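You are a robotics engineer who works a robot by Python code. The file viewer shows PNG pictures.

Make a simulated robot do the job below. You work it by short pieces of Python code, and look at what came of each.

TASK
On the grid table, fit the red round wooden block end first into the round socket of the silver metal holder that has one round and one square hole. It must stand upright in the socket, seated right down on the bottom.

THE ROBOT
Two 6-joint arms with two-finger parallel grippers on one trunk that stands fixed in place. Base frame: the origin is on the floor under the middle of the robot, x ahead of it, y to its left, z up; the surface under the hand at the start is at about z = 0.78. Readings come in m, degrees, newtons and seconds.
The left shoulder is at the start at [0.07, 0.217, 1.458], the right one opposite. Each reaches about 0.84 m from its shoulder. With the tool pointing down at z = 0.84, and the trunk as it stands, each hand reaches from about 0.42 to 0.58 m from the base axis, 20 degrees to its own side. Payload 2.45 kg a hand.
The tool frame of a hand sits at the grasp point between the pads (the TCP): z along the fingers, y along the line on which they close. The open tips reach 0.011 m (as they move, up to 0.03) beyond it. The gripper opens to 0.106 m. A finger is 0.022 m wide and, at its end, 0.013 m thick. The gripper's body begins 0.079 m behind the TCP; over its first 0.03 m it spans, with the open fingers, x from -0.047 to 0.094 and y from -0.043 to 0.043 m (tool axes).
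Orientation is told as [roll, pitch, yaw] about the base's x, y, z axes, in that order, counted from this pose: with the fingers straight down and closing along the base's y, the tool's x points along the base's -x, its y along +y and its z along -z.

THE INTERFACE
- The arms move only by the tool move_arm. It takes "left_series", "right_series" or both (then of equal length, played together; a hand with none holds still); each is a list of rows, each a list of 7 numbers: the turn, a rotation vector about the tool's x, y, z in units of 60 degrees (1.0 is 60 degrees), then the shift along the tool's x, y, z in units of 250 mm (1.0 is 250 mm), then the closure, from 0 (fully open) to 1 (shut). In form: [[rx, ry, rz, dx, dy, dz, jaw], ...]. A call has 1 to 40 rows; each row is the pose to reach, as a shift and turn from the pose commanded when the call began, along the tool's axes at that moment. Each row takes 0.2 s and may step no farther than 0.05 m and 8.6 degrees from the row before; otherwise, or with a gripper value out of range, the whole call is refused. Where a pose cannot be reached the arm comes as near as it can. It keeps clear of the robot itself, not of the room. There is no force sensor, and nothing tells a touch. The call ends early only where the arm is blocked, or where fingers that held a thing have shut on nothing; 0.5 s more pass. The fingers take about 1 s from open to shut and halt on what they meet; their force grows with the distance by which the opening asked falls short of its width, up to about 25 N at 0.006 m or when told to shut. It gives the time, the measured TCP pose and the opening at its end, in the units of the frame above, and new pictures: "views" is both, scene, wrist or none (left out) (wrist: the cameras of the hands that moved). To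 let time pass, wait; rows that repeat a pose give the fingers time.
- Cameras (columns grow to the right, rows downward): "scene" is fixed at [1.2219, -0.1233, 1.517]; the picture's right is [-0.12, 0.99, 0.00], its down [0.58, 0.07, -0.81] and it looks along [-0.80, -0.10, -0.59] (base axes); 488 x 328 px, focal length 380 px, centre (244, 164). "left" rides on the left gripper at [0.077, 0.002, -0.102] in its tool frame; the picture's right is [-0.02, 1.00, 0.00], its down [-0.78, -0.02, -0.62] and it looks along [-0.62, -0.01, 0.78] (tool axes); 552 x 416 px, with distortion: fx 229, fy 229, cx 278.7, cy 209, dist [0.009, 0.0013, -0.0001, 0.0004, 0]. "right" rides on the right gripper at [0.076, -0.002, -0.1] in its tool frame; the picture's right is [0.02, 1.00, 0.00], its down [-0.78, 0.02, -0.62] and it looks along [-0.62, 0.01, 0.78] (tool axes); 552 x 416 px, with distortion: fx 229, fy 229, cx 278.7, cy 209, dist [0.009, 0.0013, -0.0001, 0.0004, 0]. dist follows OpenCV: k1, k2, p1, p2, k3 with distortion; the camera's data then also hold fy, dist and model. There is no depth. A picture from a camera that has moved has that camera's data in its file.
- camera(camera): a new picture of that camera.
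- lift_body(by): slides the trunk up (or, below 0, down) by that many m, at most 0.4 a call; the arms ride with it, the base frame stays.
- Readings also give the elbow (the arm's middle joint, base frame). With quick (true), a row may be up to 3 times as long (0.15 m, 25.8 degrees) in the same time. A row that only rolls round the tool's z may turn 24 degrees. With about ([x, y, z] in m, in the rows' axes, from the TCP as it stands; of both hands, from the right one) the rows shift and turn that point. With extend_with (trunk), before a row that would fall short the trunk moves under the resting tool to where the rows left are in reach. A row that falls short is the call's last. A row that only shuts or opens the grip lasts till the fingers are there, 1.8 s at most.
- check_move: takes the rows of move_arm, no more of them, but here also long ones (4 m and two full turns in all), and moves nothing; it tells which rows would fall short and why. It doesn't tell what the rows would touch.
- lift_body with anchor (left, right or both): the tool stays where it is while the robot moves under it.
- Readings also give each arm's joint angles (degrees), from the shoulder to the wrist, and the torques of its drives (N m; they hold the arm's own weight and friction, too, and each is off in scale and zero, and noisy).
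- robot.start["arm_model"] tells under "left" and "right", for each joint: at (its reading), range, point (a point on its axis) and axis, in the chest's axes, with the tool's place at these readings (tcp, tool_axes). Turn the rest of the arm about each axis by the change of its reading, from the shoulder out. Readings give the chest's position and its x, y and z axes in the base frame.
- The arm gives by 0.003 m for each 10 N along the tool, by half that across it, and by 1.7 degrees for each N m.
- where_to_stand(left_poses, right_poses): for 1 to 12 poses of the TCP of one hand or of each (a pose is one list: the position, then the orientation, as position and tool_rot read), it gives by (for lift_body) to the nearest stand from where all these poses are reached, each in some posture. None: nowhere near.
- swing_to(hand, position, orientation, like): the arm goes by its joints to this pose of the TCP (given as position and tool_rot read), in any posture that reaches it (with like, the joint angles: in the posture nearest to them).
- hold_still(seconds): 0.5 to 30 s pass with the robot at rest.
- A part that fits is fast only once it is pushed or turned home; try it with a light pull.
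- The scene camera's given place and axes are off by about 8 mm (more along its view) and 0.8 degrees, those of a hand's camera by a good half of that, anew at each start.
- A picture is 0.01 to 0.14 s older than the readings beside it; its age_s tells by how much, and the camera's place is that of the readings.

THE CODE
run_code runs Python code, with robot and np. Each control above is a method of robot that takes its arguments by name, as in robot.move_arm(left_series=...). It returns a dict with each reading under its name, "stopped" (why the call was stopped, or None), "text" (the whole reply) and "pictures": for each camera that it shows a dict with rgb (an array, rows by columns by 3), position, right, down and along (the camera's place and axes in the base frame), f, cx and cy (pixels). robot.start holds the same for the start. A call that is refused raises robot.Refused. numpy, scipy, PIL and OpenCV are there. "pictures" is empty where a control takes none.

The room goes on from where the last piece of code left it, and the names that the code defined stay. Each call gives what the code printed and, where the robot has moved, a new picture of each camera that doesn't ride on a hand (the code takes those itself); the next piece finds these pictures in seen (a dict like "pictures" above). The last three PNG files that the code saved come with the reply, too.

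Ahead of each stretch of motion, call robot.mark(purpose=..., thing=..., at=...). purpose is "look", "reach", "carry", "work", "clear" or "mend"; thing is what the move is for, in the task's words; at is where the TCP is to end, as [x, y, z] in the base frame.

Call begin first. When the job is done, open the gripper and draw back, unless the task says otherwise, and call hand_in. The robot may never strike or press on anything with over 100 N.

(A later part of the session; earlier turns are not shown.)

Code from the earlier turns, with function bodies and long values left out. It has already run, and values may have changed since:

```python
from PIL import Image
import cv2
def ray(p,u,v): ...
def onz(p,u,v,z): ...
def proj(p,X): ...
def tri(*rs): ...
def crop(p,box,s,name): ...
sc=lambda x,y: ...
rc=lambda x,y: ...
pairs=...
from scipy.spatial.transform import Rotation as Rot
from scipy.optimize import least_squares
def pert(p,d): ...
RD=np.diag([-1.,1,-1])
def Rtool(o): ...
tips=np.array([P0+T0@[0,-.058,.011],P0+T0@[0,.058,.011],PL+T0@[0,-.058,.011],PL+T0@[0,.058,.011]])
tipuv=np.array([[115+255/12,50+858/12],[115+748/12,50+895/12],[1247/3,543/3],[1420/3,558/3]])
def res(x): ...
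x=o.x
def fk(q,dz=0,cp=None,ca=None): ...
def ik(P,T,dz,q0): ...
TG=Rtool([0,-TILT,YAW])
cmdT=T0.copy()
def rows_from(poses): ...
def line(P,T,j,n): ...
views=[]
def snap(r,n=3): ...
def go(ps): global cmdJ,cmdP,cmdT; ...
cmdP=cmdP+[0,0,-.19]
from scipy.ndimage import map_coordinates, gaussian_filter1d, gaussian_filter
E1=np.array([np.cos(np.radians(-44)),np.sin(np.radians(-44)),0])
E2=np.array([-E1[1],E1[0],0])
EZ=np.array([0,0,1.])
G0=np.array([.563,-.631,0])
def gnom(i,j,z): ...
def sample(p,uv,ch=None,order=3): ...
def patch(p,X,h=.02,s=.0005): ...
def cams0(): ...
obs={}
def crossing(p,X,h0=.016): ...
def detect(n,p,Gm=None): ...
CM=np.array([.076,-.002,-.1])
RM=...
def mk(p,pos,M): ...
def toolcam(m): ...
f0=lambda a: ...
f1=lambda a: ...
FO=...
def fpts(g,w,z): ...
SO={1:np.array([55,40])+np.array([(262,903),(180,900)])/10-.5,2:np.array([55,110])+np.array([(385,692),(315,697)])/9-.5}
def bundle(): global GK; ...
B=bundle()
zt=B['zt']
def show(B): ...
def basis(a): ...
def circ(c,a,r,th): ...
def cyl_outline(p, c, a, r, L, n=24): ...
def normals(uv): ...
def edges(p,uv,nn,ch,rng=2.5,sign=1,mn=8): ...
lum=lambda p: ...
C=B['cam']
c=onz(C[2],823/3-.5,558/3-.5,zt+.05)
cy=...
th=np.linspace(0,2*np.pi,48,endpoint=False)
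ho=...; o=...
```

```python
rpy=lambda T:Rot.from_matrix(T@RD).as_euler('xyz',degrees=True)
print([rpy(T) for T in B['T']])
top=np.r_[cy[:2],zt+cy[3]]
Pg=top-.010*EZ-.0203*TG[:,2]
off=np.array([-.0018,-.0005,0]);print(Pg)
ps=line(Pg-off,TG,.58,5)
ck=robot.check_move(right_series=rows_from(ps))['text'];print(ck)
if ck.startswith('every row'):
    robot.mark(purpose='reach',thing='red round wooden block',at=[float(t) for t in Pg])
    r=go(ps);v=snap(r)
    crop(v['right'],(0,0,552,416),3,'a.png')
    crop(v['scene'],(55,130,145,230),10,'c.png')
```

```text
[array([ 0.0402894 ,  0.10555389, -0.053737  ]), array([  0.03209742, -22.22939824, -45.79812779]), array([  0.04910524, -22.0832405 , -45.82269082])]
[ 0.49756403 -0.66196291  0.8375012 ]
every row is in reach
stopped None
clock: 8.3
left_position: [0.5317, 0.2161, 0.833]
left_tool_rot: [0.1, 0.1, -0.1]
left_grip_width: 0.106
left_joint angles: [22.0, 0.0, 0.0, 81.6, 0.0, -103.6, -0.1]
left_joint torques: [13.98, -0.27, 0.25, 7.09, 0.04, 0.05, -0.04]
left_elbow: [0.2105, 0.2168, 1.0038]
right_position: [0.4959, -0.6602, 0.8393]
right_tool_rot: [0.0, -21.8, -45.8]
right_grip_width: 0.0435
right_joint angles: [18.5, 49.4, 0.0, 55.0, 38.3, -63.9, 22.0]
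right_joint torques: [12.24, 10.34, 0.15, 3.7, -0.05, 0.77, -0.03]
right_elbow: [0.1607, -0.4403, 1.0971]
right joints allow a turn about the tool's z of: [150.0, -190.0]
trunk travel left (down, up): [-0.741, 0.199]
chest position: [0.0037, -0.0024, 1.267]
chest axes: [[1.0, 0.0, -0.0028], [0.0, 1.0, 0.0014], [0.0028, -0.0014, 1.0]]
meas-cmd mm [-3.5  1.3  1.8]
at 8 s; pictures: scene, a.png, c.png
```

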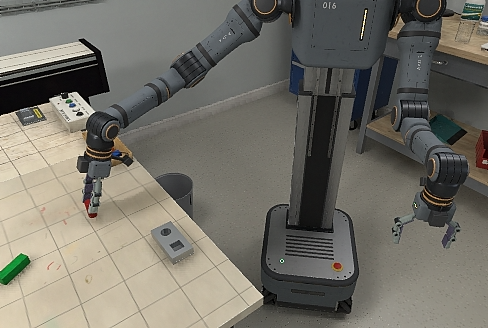

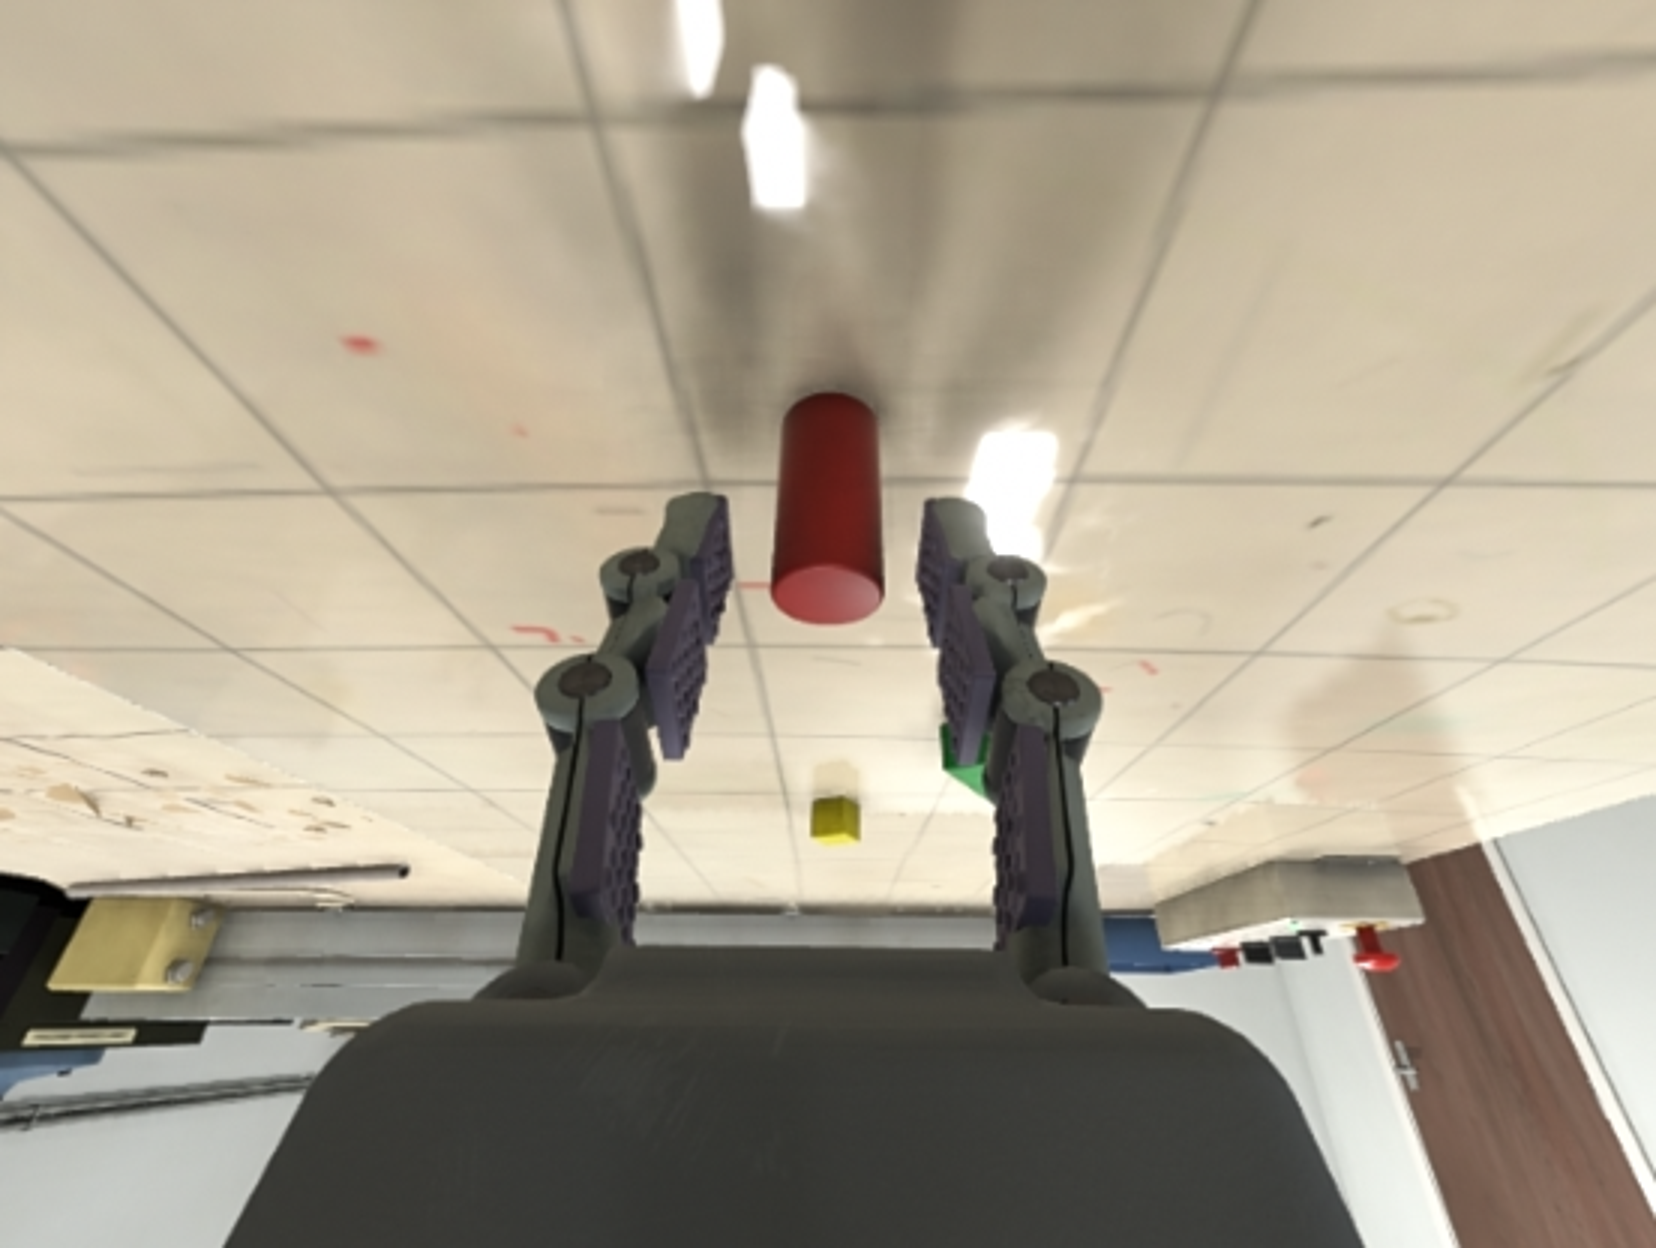

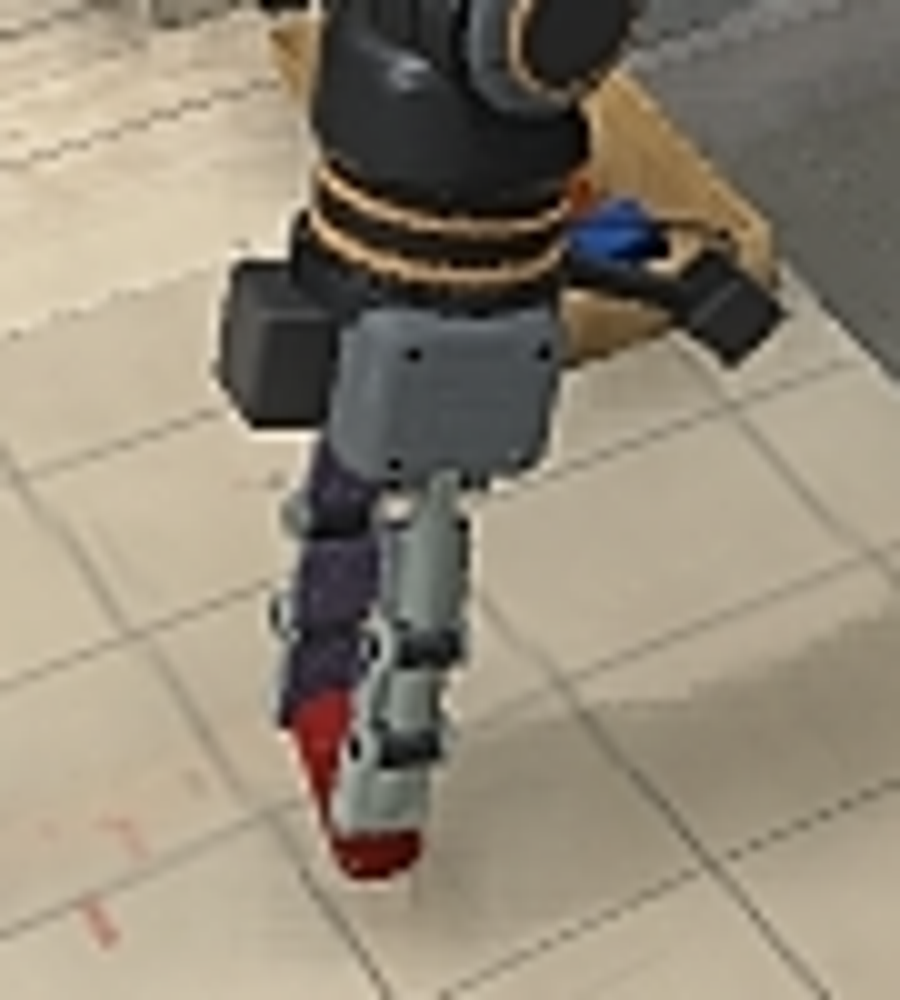

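```python
def addview(n):
    global B,zt,C
    tc=B['tc'];M=np.stack([tc[k] for k in('right','down','along')],1);vv=views[n]
    detect(n,mk(vv['right'],vv['P']+vv['T']@tc['position'],vv['T']@M),B['G'])
    B=bundle();zt=B['zt'];C=B['cam']
    print('res',B['res']['grid%d'%n].round(1));print('P',B['P'][n].round(4),'P-cmd',((B['P'][n]-vv['cmdP'])*1000).round(1),rpy(B['T'][n]).round(2),'zt',round(zt,4),'mount',B['tc']['position'].round(4))
addview(3)
for it in range(4):
    E=[]
    for n in (1,2,3):
        uv=proj(C[n],cyl_outline(C[n],np.r_[cy[:2],zt],EZ,cy[2],cy[3])[0]);nn=normals(uv);e,ok=edges(C[n],uv,nn,lum(C[n]),3);E.append((n,e,nn,ok))
    f=lambda y:np.r_[np.concatenate([(((proj(C[n],cyl_outline(C[n],np.r_[y[:2],zt],EZ,y[2],y[3])[0])-e)*nn).sum(1)-y[4])[ok] for n,e,nn,ok in E]),y[4]*.1]
    o=least_squares(f,cy,loss='soft_l1',f_scale=.15,x_scale=[.001]*4+[1]);cy=o.x
print(cy,np.std(o.fun))
top=np.r_[cy[:2],zt+cy[3]]
print('mid contact in tool',B['T'][3].T@(top-.01*EZ-B['P'][3]))
```

```text
res [-0.4 -0.6 -0.1 -0.1  0.1  0.5  0.   0.1 -0.2  0.5  0.6 -1.2  0.9  0.3 -0.4 -0.4 -0.2  0.2  0.3  0.4 -0.4  0.3]
P [ 0.496  -0.661   0.8391] P-cmd [-3.4  0.5  1.6] [ -0.03 -21.87 -45.73] zt 0.7782 mount [ 0.0823  0.0011 -0.1092]
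[ 0.50295949 -0.66736151  0.01251312  0.05056752  0.34592497] 0.1997049607749136
mid contact in tool [-0.00119166  0.00053169  0.02241428]
at 8 s; pictures: none, as the robot has not moved
```

```python
r=go([(cmdP,cmdT,1.0)]);v=snap(r)
crop(v['right'],(180,100,370,280),6,'a.png')
addview(4)
```

```text
stopped None
clock: 9.3
left_position: [0.5315, 0.2163, 0.8329]
left_tool_rot: [0.1, 0.1, -0.1]
left_grip_width: 0.106
left_joint angles: [22.0, 0.0, 0.0, 81.6, 0.0, -103.5, -0.1]
left_joint torques: [14.38, -0.66, 0.45, 6.98, 0.02, 0.08, -0.01]
left_elbow: [0.2105, 0.2168, 1.0038]
right_position: [0.496, -0.6604, 0.8396]
right_tool_rot: [0.2, -22.1, -45.7]
right_grip_width: 0.0249
right_joint angles: [18.2, 49.5, 0.0, 55.2, 38.4, -63.5, 22.1]
right_joint torques: [12.27, 9.42, 0.18, 3.26, -0.17, 0.75, -0.02]
right_elbow: [0.1594, -0.4437, 1.0931]
right joints allow a turn about the tool's z of: [150.0, -190.0]
trunk travel left (down, up): [-0.741, 0.199]
chest position: [0.0034, -0.0021, 1.267]
chest axes: [[1.0, 0.0, -0.0026], [0.0, 1.0, 0.0012], [0.0026, -0.0012, 1.0]]
meas-cmd mm [-3.4  1.1  2.1]
res [ 0.2  0.  -0.   0.2 -0.1 -0.1 -0.2 -0.   0.5 -0.4  0.  -0.2 -1.2  0.1 -0.  -0.3 -2.2 -2.1  4.4  2.3  0.3  1.7]
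P [ 0.4958 -0.6611  0.8393] P-cmd [-3.5  0.4  1.8] [  0.1  -22.33 -45.75] zt 0.7781 mount [ 0.0824  0.0011 -0.1091]
at 9 s; pictures: scene, a.png
```

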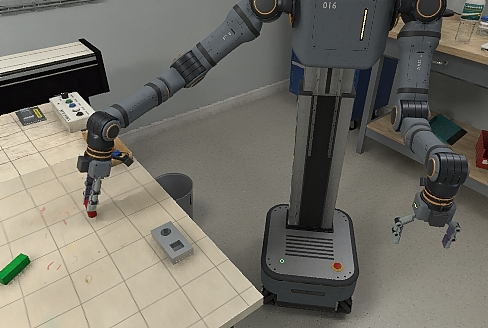

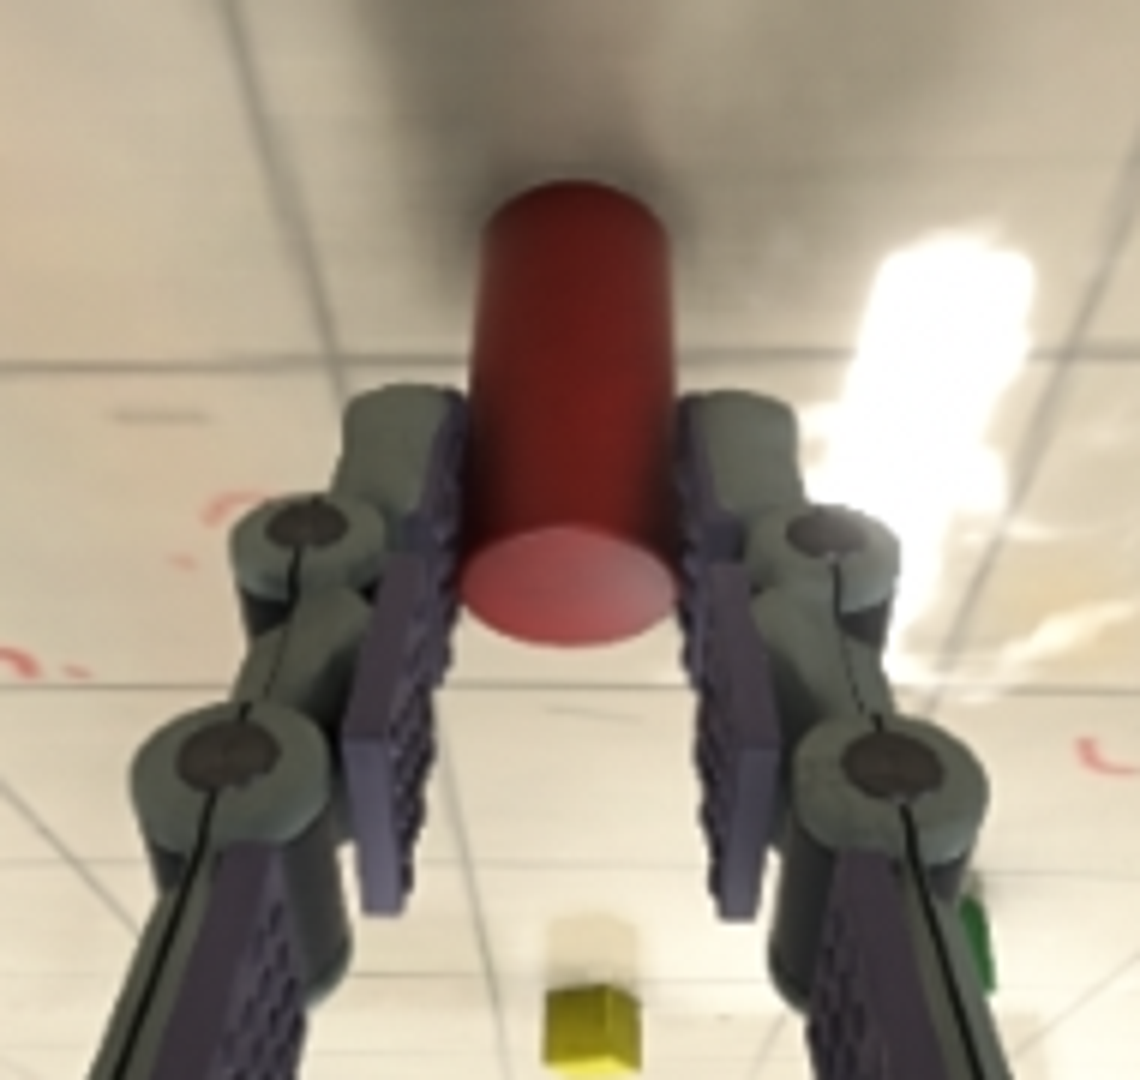

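```python
RC,LC,BI=cy[2],cy[3],cy[4]
def fitcyl(p,c0,a0=(0,0),bottom=True,side=(0.05,.55),verbose=True):
    y=np.r_[c0,a0];n=24;t=(np.arange(n)+.5)/n
    def model(y):
        a=np.r_[y[3:5],1];a/=np.linalg.norm(a)
        X,l=cyl_outline(p,y[:3],a,RC,LC,n)
        return proj(p,X),proj(p,X[l==0]+LC*a)
    use=np.r_[np.ones(n,bool)&bottom,(t>side[0])&(t<side[1]),(t>.15)&(t<.85),(1-t>side[0])&(1-t<side[1])]
    for it in range(5):
        uv,u2=model(y);nn=normals(uv);e,ok=edges(p,uv,nn,lum(p),2.5,mn=5);ok&=use
        tt=np.gradient(u2,axis=0);n2=np.c_[tt[:,1],-tt[:,0]];n2/=np.linalg.norm(n2,axis=1)[:,None];n2*=np.sign(n2[n//2,1])
        e2,ok2=edges(p,u2,n2,lum(p),2.5,mn=5);ok2&=(t>.15)&(t<.85)
        def f(y):
            a,b=model(y);return np.r_[(((a-e)*nn).sum(1)-BI)[ok],(((b-e2)*n2).sum(1)-BI)[ok2]]
        o=least_squares(f,y,loss='soft_l1',f_scale=.15,x_scale=[.001]*3+[.02]*2);y=o.x
    a=np.r_[y[3:5],1];a/=np.linalg.norm(a)
    if verbose: print('cyl bottom',y[:3].round(4),'tilt E1,E2 deg',np.degrees([a@E1,a@E2]).round(2),'rms',np.std(o.fun).round(2),len(o.fun))
    return y[:3],a
for n in (2,3,4):
    c,a=fitcyl(C[n],np.r_[cy[:2],zt]);print('  tool',(B['T'][n].T@(c-B['P'][n])).round(4),(B['T'][n].T@a).round(4))
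cb=B['T'][4].T@(c-B['P'][4]);ab=B['T'][4].T@a
Ph=ho[:3]+.02*EZ-TG@cb
off=np.array([-.002,0,.0005]);Pe=Ph-off
ctrl=np.array([cmdP,cmdP+[0,0,.06],Pe+[-.012,-.05,.03],Pe]);N=14;ps=[]
for i in range(1,N+1):
    t=i/N;s=t*t*(3-2*t)
    ps.append((np.array([(1-s)**3,3*s*(1-s)**2,3*s*s*(1-s),s**3])@ctrl,TG,1.))
print(np.array([p[0]+TG@cb+off for p in ps]).round(3))
ck=robot.check_move(right_series=rows_from(ps))['text'];print(ck)
if ck.startswith('every row'):
    robot.mark(purpose='carry',thing='red round wooden block to the round socket',at=[float(t) for t in Ph])
    r=go(ps);v=snap(r,5)
    crop(v['right'],(0,0,552,416),3,'a.png')
    crop(v['right'],(200,60,400,230),7,'b.png')
    crop(v['scene'],(130,170,220,275),10,'c.png')
```

```text
cyl bottom [ 0.5037 -0.6677  0.777 ] tilt E1,E2 deg [ 1.85 -0.13] rms 0.2 80
  tool [-0.0029 -0.0013  0.1023] [-0.4048 -0.0005 -0.9144]
cyl bottom [ 0.5036 -0.6676  0.7772] tilt E1,E2 deg [ 2.01 -0.07] rms 0.24 80
  tool [0.0136 0.0005 0.0611] [-0.4042 -0.0007 -0.9147]
cyl bottom [ 0.5031 -0.6686  0.7773] tilt E1,E2 deg [ 1.37 -0.26] rms 0.26 77
  tool [ 0.0139 -0.0002  0.0613] [-0.4021 -0.0022 -0.9156]
[[ 0.504 -0.669  0.779]
 [ 0.505 -0.667  0.786]
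 [ 0.506 -0.661  0.795]
 [ 0.509 -0.649  0.806]
 [ 0.514 -0.629  0.817]
 [ 0.521 -0.601  0.826]
 [ 0.528 -0.568  0.833]
 [ 0.537 -0.533  0.836]
 [ 0.545 -0.501  0.837]
 [ 0.551 -0.473  0.834]
 [ 0.556 -0.453  0.831]
 [ 0.559 -0.439  0.827]
 [ 0.561 -0.432  0.823]
 [ 0.562 -0.43   0.822]]
every row is in reach
stopped None
clock: 12.5
left_position: [0.5317, 0.2164, 0.8328]
left_tool_rot: [0.1, 0.1, -0.1]
left_grip_width: 0.106
left_joint angles: [22.0, 0.0, 0.0, 81.7, -0.1, -103.6, -0.1]
left_joint torques: [14.35, 0.42, 0.24, 7.2, 0.06, 0.04, -0.04]
left_elbow: [0.2101, 0.2146, 1.0013]
right_position: [0.5535, -0.4203, 0.8854]
right_tool_rot: [0.1, -22.1, -45.7]
right_grip_width: 0.0249
right_joint angles: [16.9, 26.2, 0.0, 89.8, 10.5, -90.6, 43.2]
right_joint torques: [14.57, 4.01, 0.16, 5.01, -0.38, 0.78, 0.04]
right_elbow: [0.1762, -0.3491, 1.021]
right joints allow a turn about the tool's z of: [130.0, -210.0]
trunk travel left (down, up): [-0.741, 0.199]
chest position: [0.0038, -0.0007, 1.2694]
chest axes: [[1.0, 0.0, -0.003], [0.0, 1.0, 0.0007], [0.003, -0.0007, 1.0]]
meas-cmd mm [-3.3  2.   1.9]
at 13 s; pictures: scene, a.png, b.png, c.png
```

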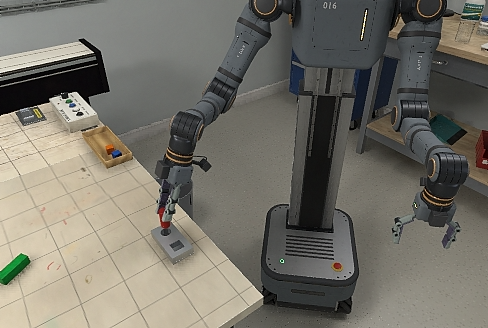

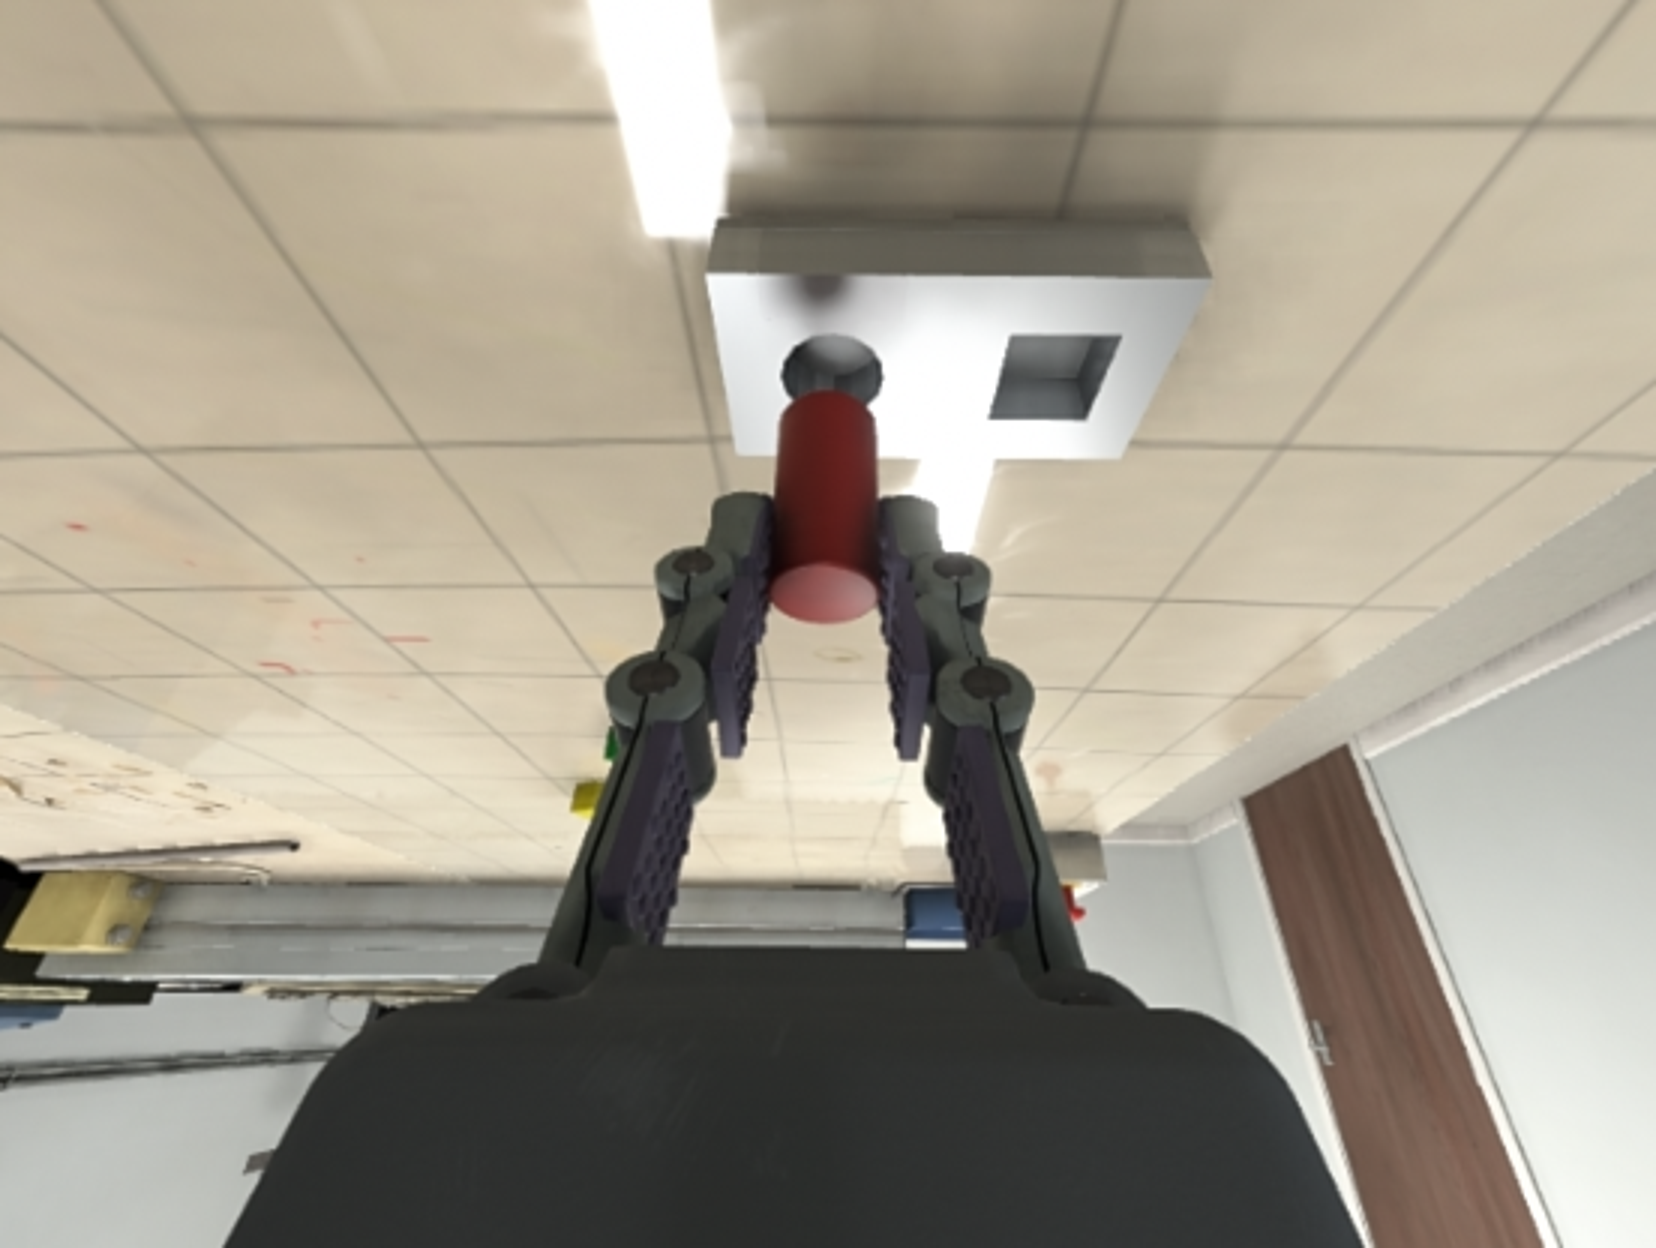

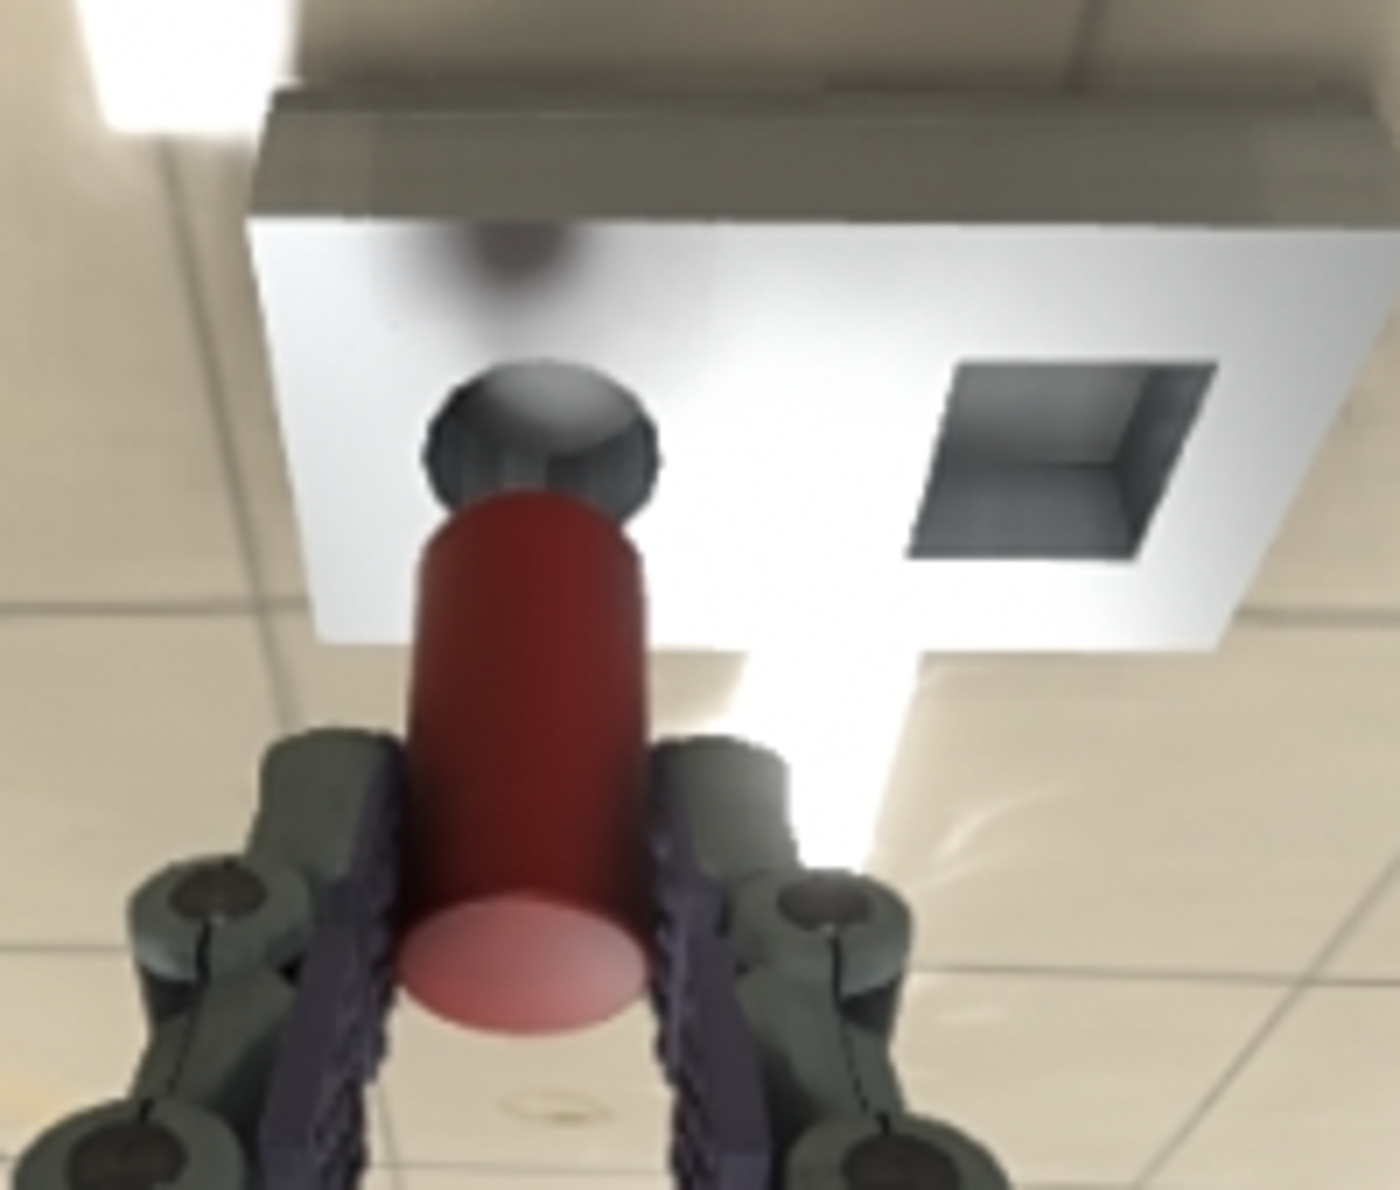

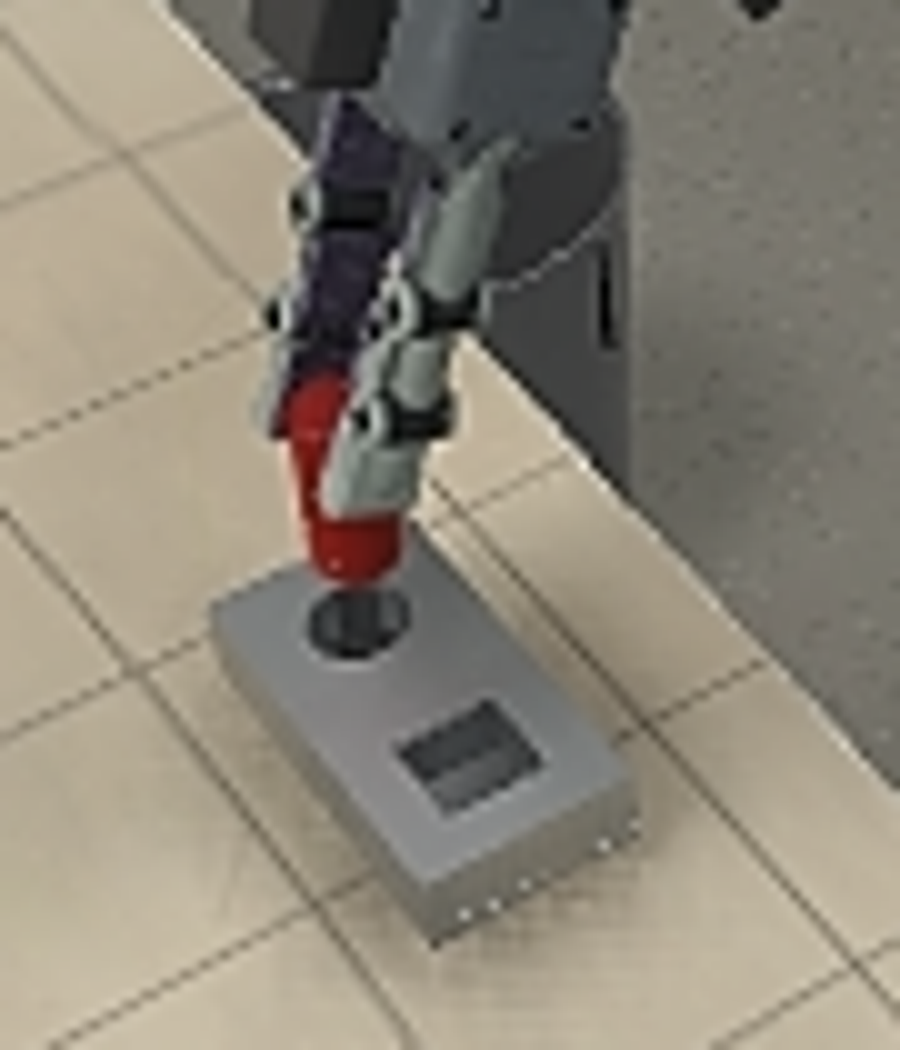

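```python
addview(5)
def scam(n):
    p=dict(C['s']);p['f32']=views[n]['scene']['f32'];p['rgb']=views[n]['scene']['rgb'];return p
# standing block again with final calibration
for it in range(3):
    E=[]
    for n in (1,2,3):
        uv=proj(C[n],cyl_outline(C[n],np.r_[cy[:2],zt],EZ,cy[2],cy[3])[0]);nn=normals(uv);e,ok=edges(C[n],uv,nn,lum(C[n]),3);E.append((n,e,nn,ok))
    f=lambda y:np.r_[np.concatenate([(((proj(C[n],cyl_outline(C[n],np.r_[y[:2],zt],EZ,y[2],y[3])[0])-e)*nn).sum(1)-y[4])[ok] for n,e,nn,ok in E]),y[4]*.1]
    o=least_squares(f,cy,loss='soft_l1',f_scale=.15,x_scale=[.001]*4+[1]);cy=o.x
print(cy)
F={}
for n in (3,4,5):
    c,a=fitcyl(C[n],B['P'][n]+B['T'][n]@cb);F[n]=(B['T'][n].T@(c-B['P'][n]),B['T'][n].T@a);print('  tool',F[n][0].round(4),F[n][1].round(4))
cb3=B['T'][3].T@(np.r_[cy[:2],zt]-B['P'][3]);ab3=B['T'][3].T@EZ
cb5=cb3+F[5][0]-F[3][0];ab5=ab3+F[5][1]-F[3][1]
print('cb3',cb3,'cb5',cb5,ab3,ab5)
print('bottom',B['P'][5]+B['T'][5]@cb5,np.degrees([(B['T'][5]@ab5)@E1,(B['T'][5]@ab5)@E2]))
def redmask(p):
    f=p['f32'];return cv2.dilate(((f[...,0]>1.5*f[...,1]+5)).astype(np.uint8),np.ones((5,5),np.uint8)).astype(float)
lin=lambda p:255*(lum(p)/255)**2.2
def fithole(ns,h0,ch=lum,fix=False):
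    h=np.array(h0)
    for it in range(4):
        E=[]
        for n in ns:
            uv=proj(C[n],circ(h[:3],EZ,h[3],th));nn=normals(uv);e,ok=edges(C[n],uv,nn,ch(C[n]),2.5,mn=4);ok&=sample(C[n],uv,redmask(C[n]),1)<.1;E.append((n,e,nn,ok))
        f=lambda y:np.concatenate([(((proj(C[n],circ(y[:3],EZ,y[3],th))-e)*nn).sum(1))[ok] for n,e,nn,ok in E]+[[(y[2]-h0[2])*1e5*fix]])
        o=least_squares(f,h,loss='soft_l1',f_scale=.15,x_scale=.001);h=o.x
    print('hole',ns,h.round(5),np.std(o.fun).round(2));return h
ho=fithole((0,'s',5),ho);fithole((0,'s',5),ho,lin);fithole((0,'s'),ho);fithole((5,),ho,fix=True)
bc=lambda x,y:(200+x/7-.5,60+y/7-.5)
for k,u in {'sq1':(960,362),'sq4':(1220,363),'sq3':(1137,561),'sq2':(905,558),'c1':(247,216),'c2':(319,641),'c3':(1216,652)}.items():
    a,b=pairs[k];print(k,*[np.round(t,4) for t in tri(ray(C['s'],*(np.array(sc(*a))-.5)),ray(C[0],*rc(*b)),ray(C[5],*bc(*u)))],onz(C[5],*bc(*u),ho[2]).round(4))
X=onz(C[5],*bc(1137,561),ho[2]);print('floor',tri((X,EZ),ray(C[5],*bc(1113,466))))
X=onz(C[5],*bc(247,216),ho[2]);print('foot',tri((X,EZ),ray(C[5],*bc(273,103))))
```

```text
res [ 0.2 -0.3 -0.5 -0.4  0.1  0.2 -0.3  0.3 -1.  -0.1 -0.5 -0.1  0.4 -0.  -0.8 -0.1 -0.7  1.   1.3  1.2 -0.1  0.  -5.8 -1.4  1.4  1.   4.1  0.3  0.1
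 -0.4  1.9  0.7  0.8 -1.3 -0.   0. ]
P [ 0.5527 -0.4207  0.8853] P-cmd [-4.1  1.6  1.8] [  0.04 -22.21 -45.71] zt 0.778 mount [ 0.0824  0.0011 -0.1093]
[ 0.50336059 -0.66703156  0.01250469  0.05060516  0.33551038]
cyl bottom [ 0.5038 -0.6674  0.7772] tilt E1,E2 deg [ 2.03 -0.09] rms 0.24 80
  tool [0.0137 0.0006 0.061 ] [-0.4043 -0.001  -0.9146]
cyl bottom [ 0.5032 -0.6684  0.7773] tilt E1,E2 deg [ 1.39 -0.28] rms 0.26 77
  tool [ 0.014  -0.0001  0.0611] [-0.4023 -0.0025 -0.9155]
cyl bottom [ 0.5597 -0.428   0.8235] tilt E1,E2 deg [ 1.57 -0.45] rms 0.26 76
  tool [ 0.0139 -0.0001  0.0611] [-0.4035 -0.0064 -0.915 ]
cb3 [0.01388828 0.00053534 0.06002004] cb5 [ 0.01413759 -0.00010531  0.06011476] [-0.3715782  -0.00058052 -0.92840148] [-0.37072313 -0.0060256  -0.92875693]
bottom [ 0.55933053 -0.42765823  0.82427748] [-0.45995541 -0.36518229]
hole (0, 's', 5) [ 0.56211 -0.42913  0.80199  0.01383] 0.12
hole (0, 's', 5) [ 0.5621  -0.42919  0.80203  0.01404] 0.13
hole (0, 's') [ 0.56228 -0.42909  0.80199  0.01377] 0.1
hole (5,) [ 0.56206 -0.42914  0.80199  0.01385] 0.15
sq1 [ 0.5845 -0.3869  0.8024] [0.0001 0.0004 0.0004] [ 0.5845 -0.3866  0.802 ]
sq4 [ 0.6044 -0.367   0.8017] [0.0003 0.0005 0.0006] [ 0.6045 -0.3664  0.802 ]
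sq3 [ 0.6247 -0.3865  0.8023] [0.0003 0.0001 0.0001] [ 0.6249 -0.3865  0.802 ]
sq2 [ 0.604  -0.4068  0.8025] [0.     0.0001 0.0001] [ 0.6043 -0.407   0.802 ]
c1 [ 0.5197 -0.4292  0.8016] [0.0001 0.0001 0.    ] [ 0.5196 -0.429   0.802 ]
c2 [ 0.562  -0.4709  0.8015] [0.0008 0.0002 0.0008] [ 0.5621 -0.4715  0.802 ]
c3 [ 0.6466 -0.3864  0.8019] [0.0002 0.0004 0.0005] [ 0.6472 -0.3866  0.802 ]
floor (array([ 0.62487654, -0.38654793,  0.78464388]), [np.float64(9.914780779587233e-05), np.float64(9.914780779579643e-05)])
foot (array([ 0.51989496, -0.42884429,  0.78193813]), [np.float64(0.0003669705047216258), np.float64(0.0003669705047217814)])
at 13 s; pictures: none, as the robot has not moved
```

```python
bot=B['P'][5]+B['T'][5]@cb5
d=ho[:3]+.003*EZ-bot;print(d)
robot.mark(purpose='carry',thing='red round wooden block into the round socket',at=[float(t) for t in B['P'][5]+d])
r=go(line(cmdP+d,TG,1.,4));v=snap(r,5)
def state(n,bottom=True):
    global ho
    addview(n)
    ho=fithole((0,'s',5),ho)
    c,a=fitcyl(C[n],B['P'][n]+B['T'][n]@cb,bottom=bottom);F[n]=(B['T'][n].T@(c-B['P'][n]),B['T'][n].T@a);print('  tool',F[n][0].round(4),F[n][1].round(4))
    b=B['P'][n]+B['T'][n]@cb5;a=B['T'][n]@ab5
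    print('bottom-hole mm',((b-ho[:3])*1000).round(2),'tilt',np.degrees([a@E1,a@E2]).round(2))
    for p,box,s,name in [(C[n],(230,100,330,220),10,'a.png'),(scam(n),(145,200,190,245),20,'c.png')]:
        im=Image.fromarray(p['rgb']).crop(box);im=np.array(im.resize((im.width*s,im.height*s),Image.BICUBIC));im0=im.copy()
        for X,col in [(cyl_outline(p,b,a,RC,LC)[0],(0,255,0)),(circ(ho[:3],EZ,ho[3],th),(0,120,255))]:
            for u in proj(p,X): cv2.circle(im,tuple(int(t) for t in (u+.5-box[:2])*s),2,col,-1)
        Image.fromarray(np.hstack([im0,im])).save(name)
    return b
bot=state(6)
```

```text
[ 0.00278153 -0.00147014 -0.01929069]
stopped None
clock: 13.8
left_position: [0.5317, 0.2163, 0.8328]
left_tool_rot: [0.1, 0.1, -0.1]
left_grip_width: 0.106
left_joint angles: [22.0, 0.0, 0.0, 81.7, -0.1, -103.6, -0.1]
left_joint torques: [13.76, -0.04, 0.52, 7.15, -0.01, 0.05, -0.01]
left_elbow: [0.2097, 0.2152, 1.0047]
right_position: [0.5554, -0.4226, 0.8673]
right_tool_rot: [0.1, -22.1, -45.7]
right_grip_width: 0.0249
right_joint angles: [16.8, 25.1, 0.0, 86.6, 9.4, -87.4, 42.7]
right_joint torques: [15.57, 4.09, 0.17, 5.2, -0.43, 0.81, 0.0]
right_elbow: [0.1749, -0.3411, 1.0198]
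right joints allow a turn about the tool's z of: [130.0, -210.0]
trunk travel left (down, up): [-0.741, 0.199]
chest position: [0.0038, -0.0007, 1.2694]
chest axes: [[1.0, 0.0, -0.0031], [0.0, 1.0, 0.0007], [0.0031, -0.0007, 1.0]]
meas-cmd mm [-4.2  1.2  3.1]
res [ 0.2 -0.1  0.5  0.6  0.1  0.2  0.1 -0.1  0.4  0.  -0.5  0.7 -0.8 -1.5 -0.1  0.7 -0.2 -0.3 -1.7 -1.2  4.9  0.8  0.8  0.4 -3.2 -1.   1.9  0.5 -0.8
 -0.5]
P [ 0.5554 -0.4227  0.866 ] P-cmd [-4.2  1.1  1.7] [  0.01 -22.16 -45.71] zt 0.778 mount [ 0.0824  0.0011 -0.1093]
hole (0, 's', 5) [ 0.56205 -0.4291   0.80203  0.01383] 0.12
cyl bottom [ 0.562  -0.4296  0.8044] tilt E1,E2 deg [ 1.75 -0.5 ] rms 0.44 64
  tool [ 0.0143 -0.0001  0.0606] [-0.4055 -0.0076 -0.9141]
bottom-hole mm [-0.05 -0.52  2.92] tilt [-0.41 -0.35]
at 14 s; pictures: scene, a.png, c.png
```

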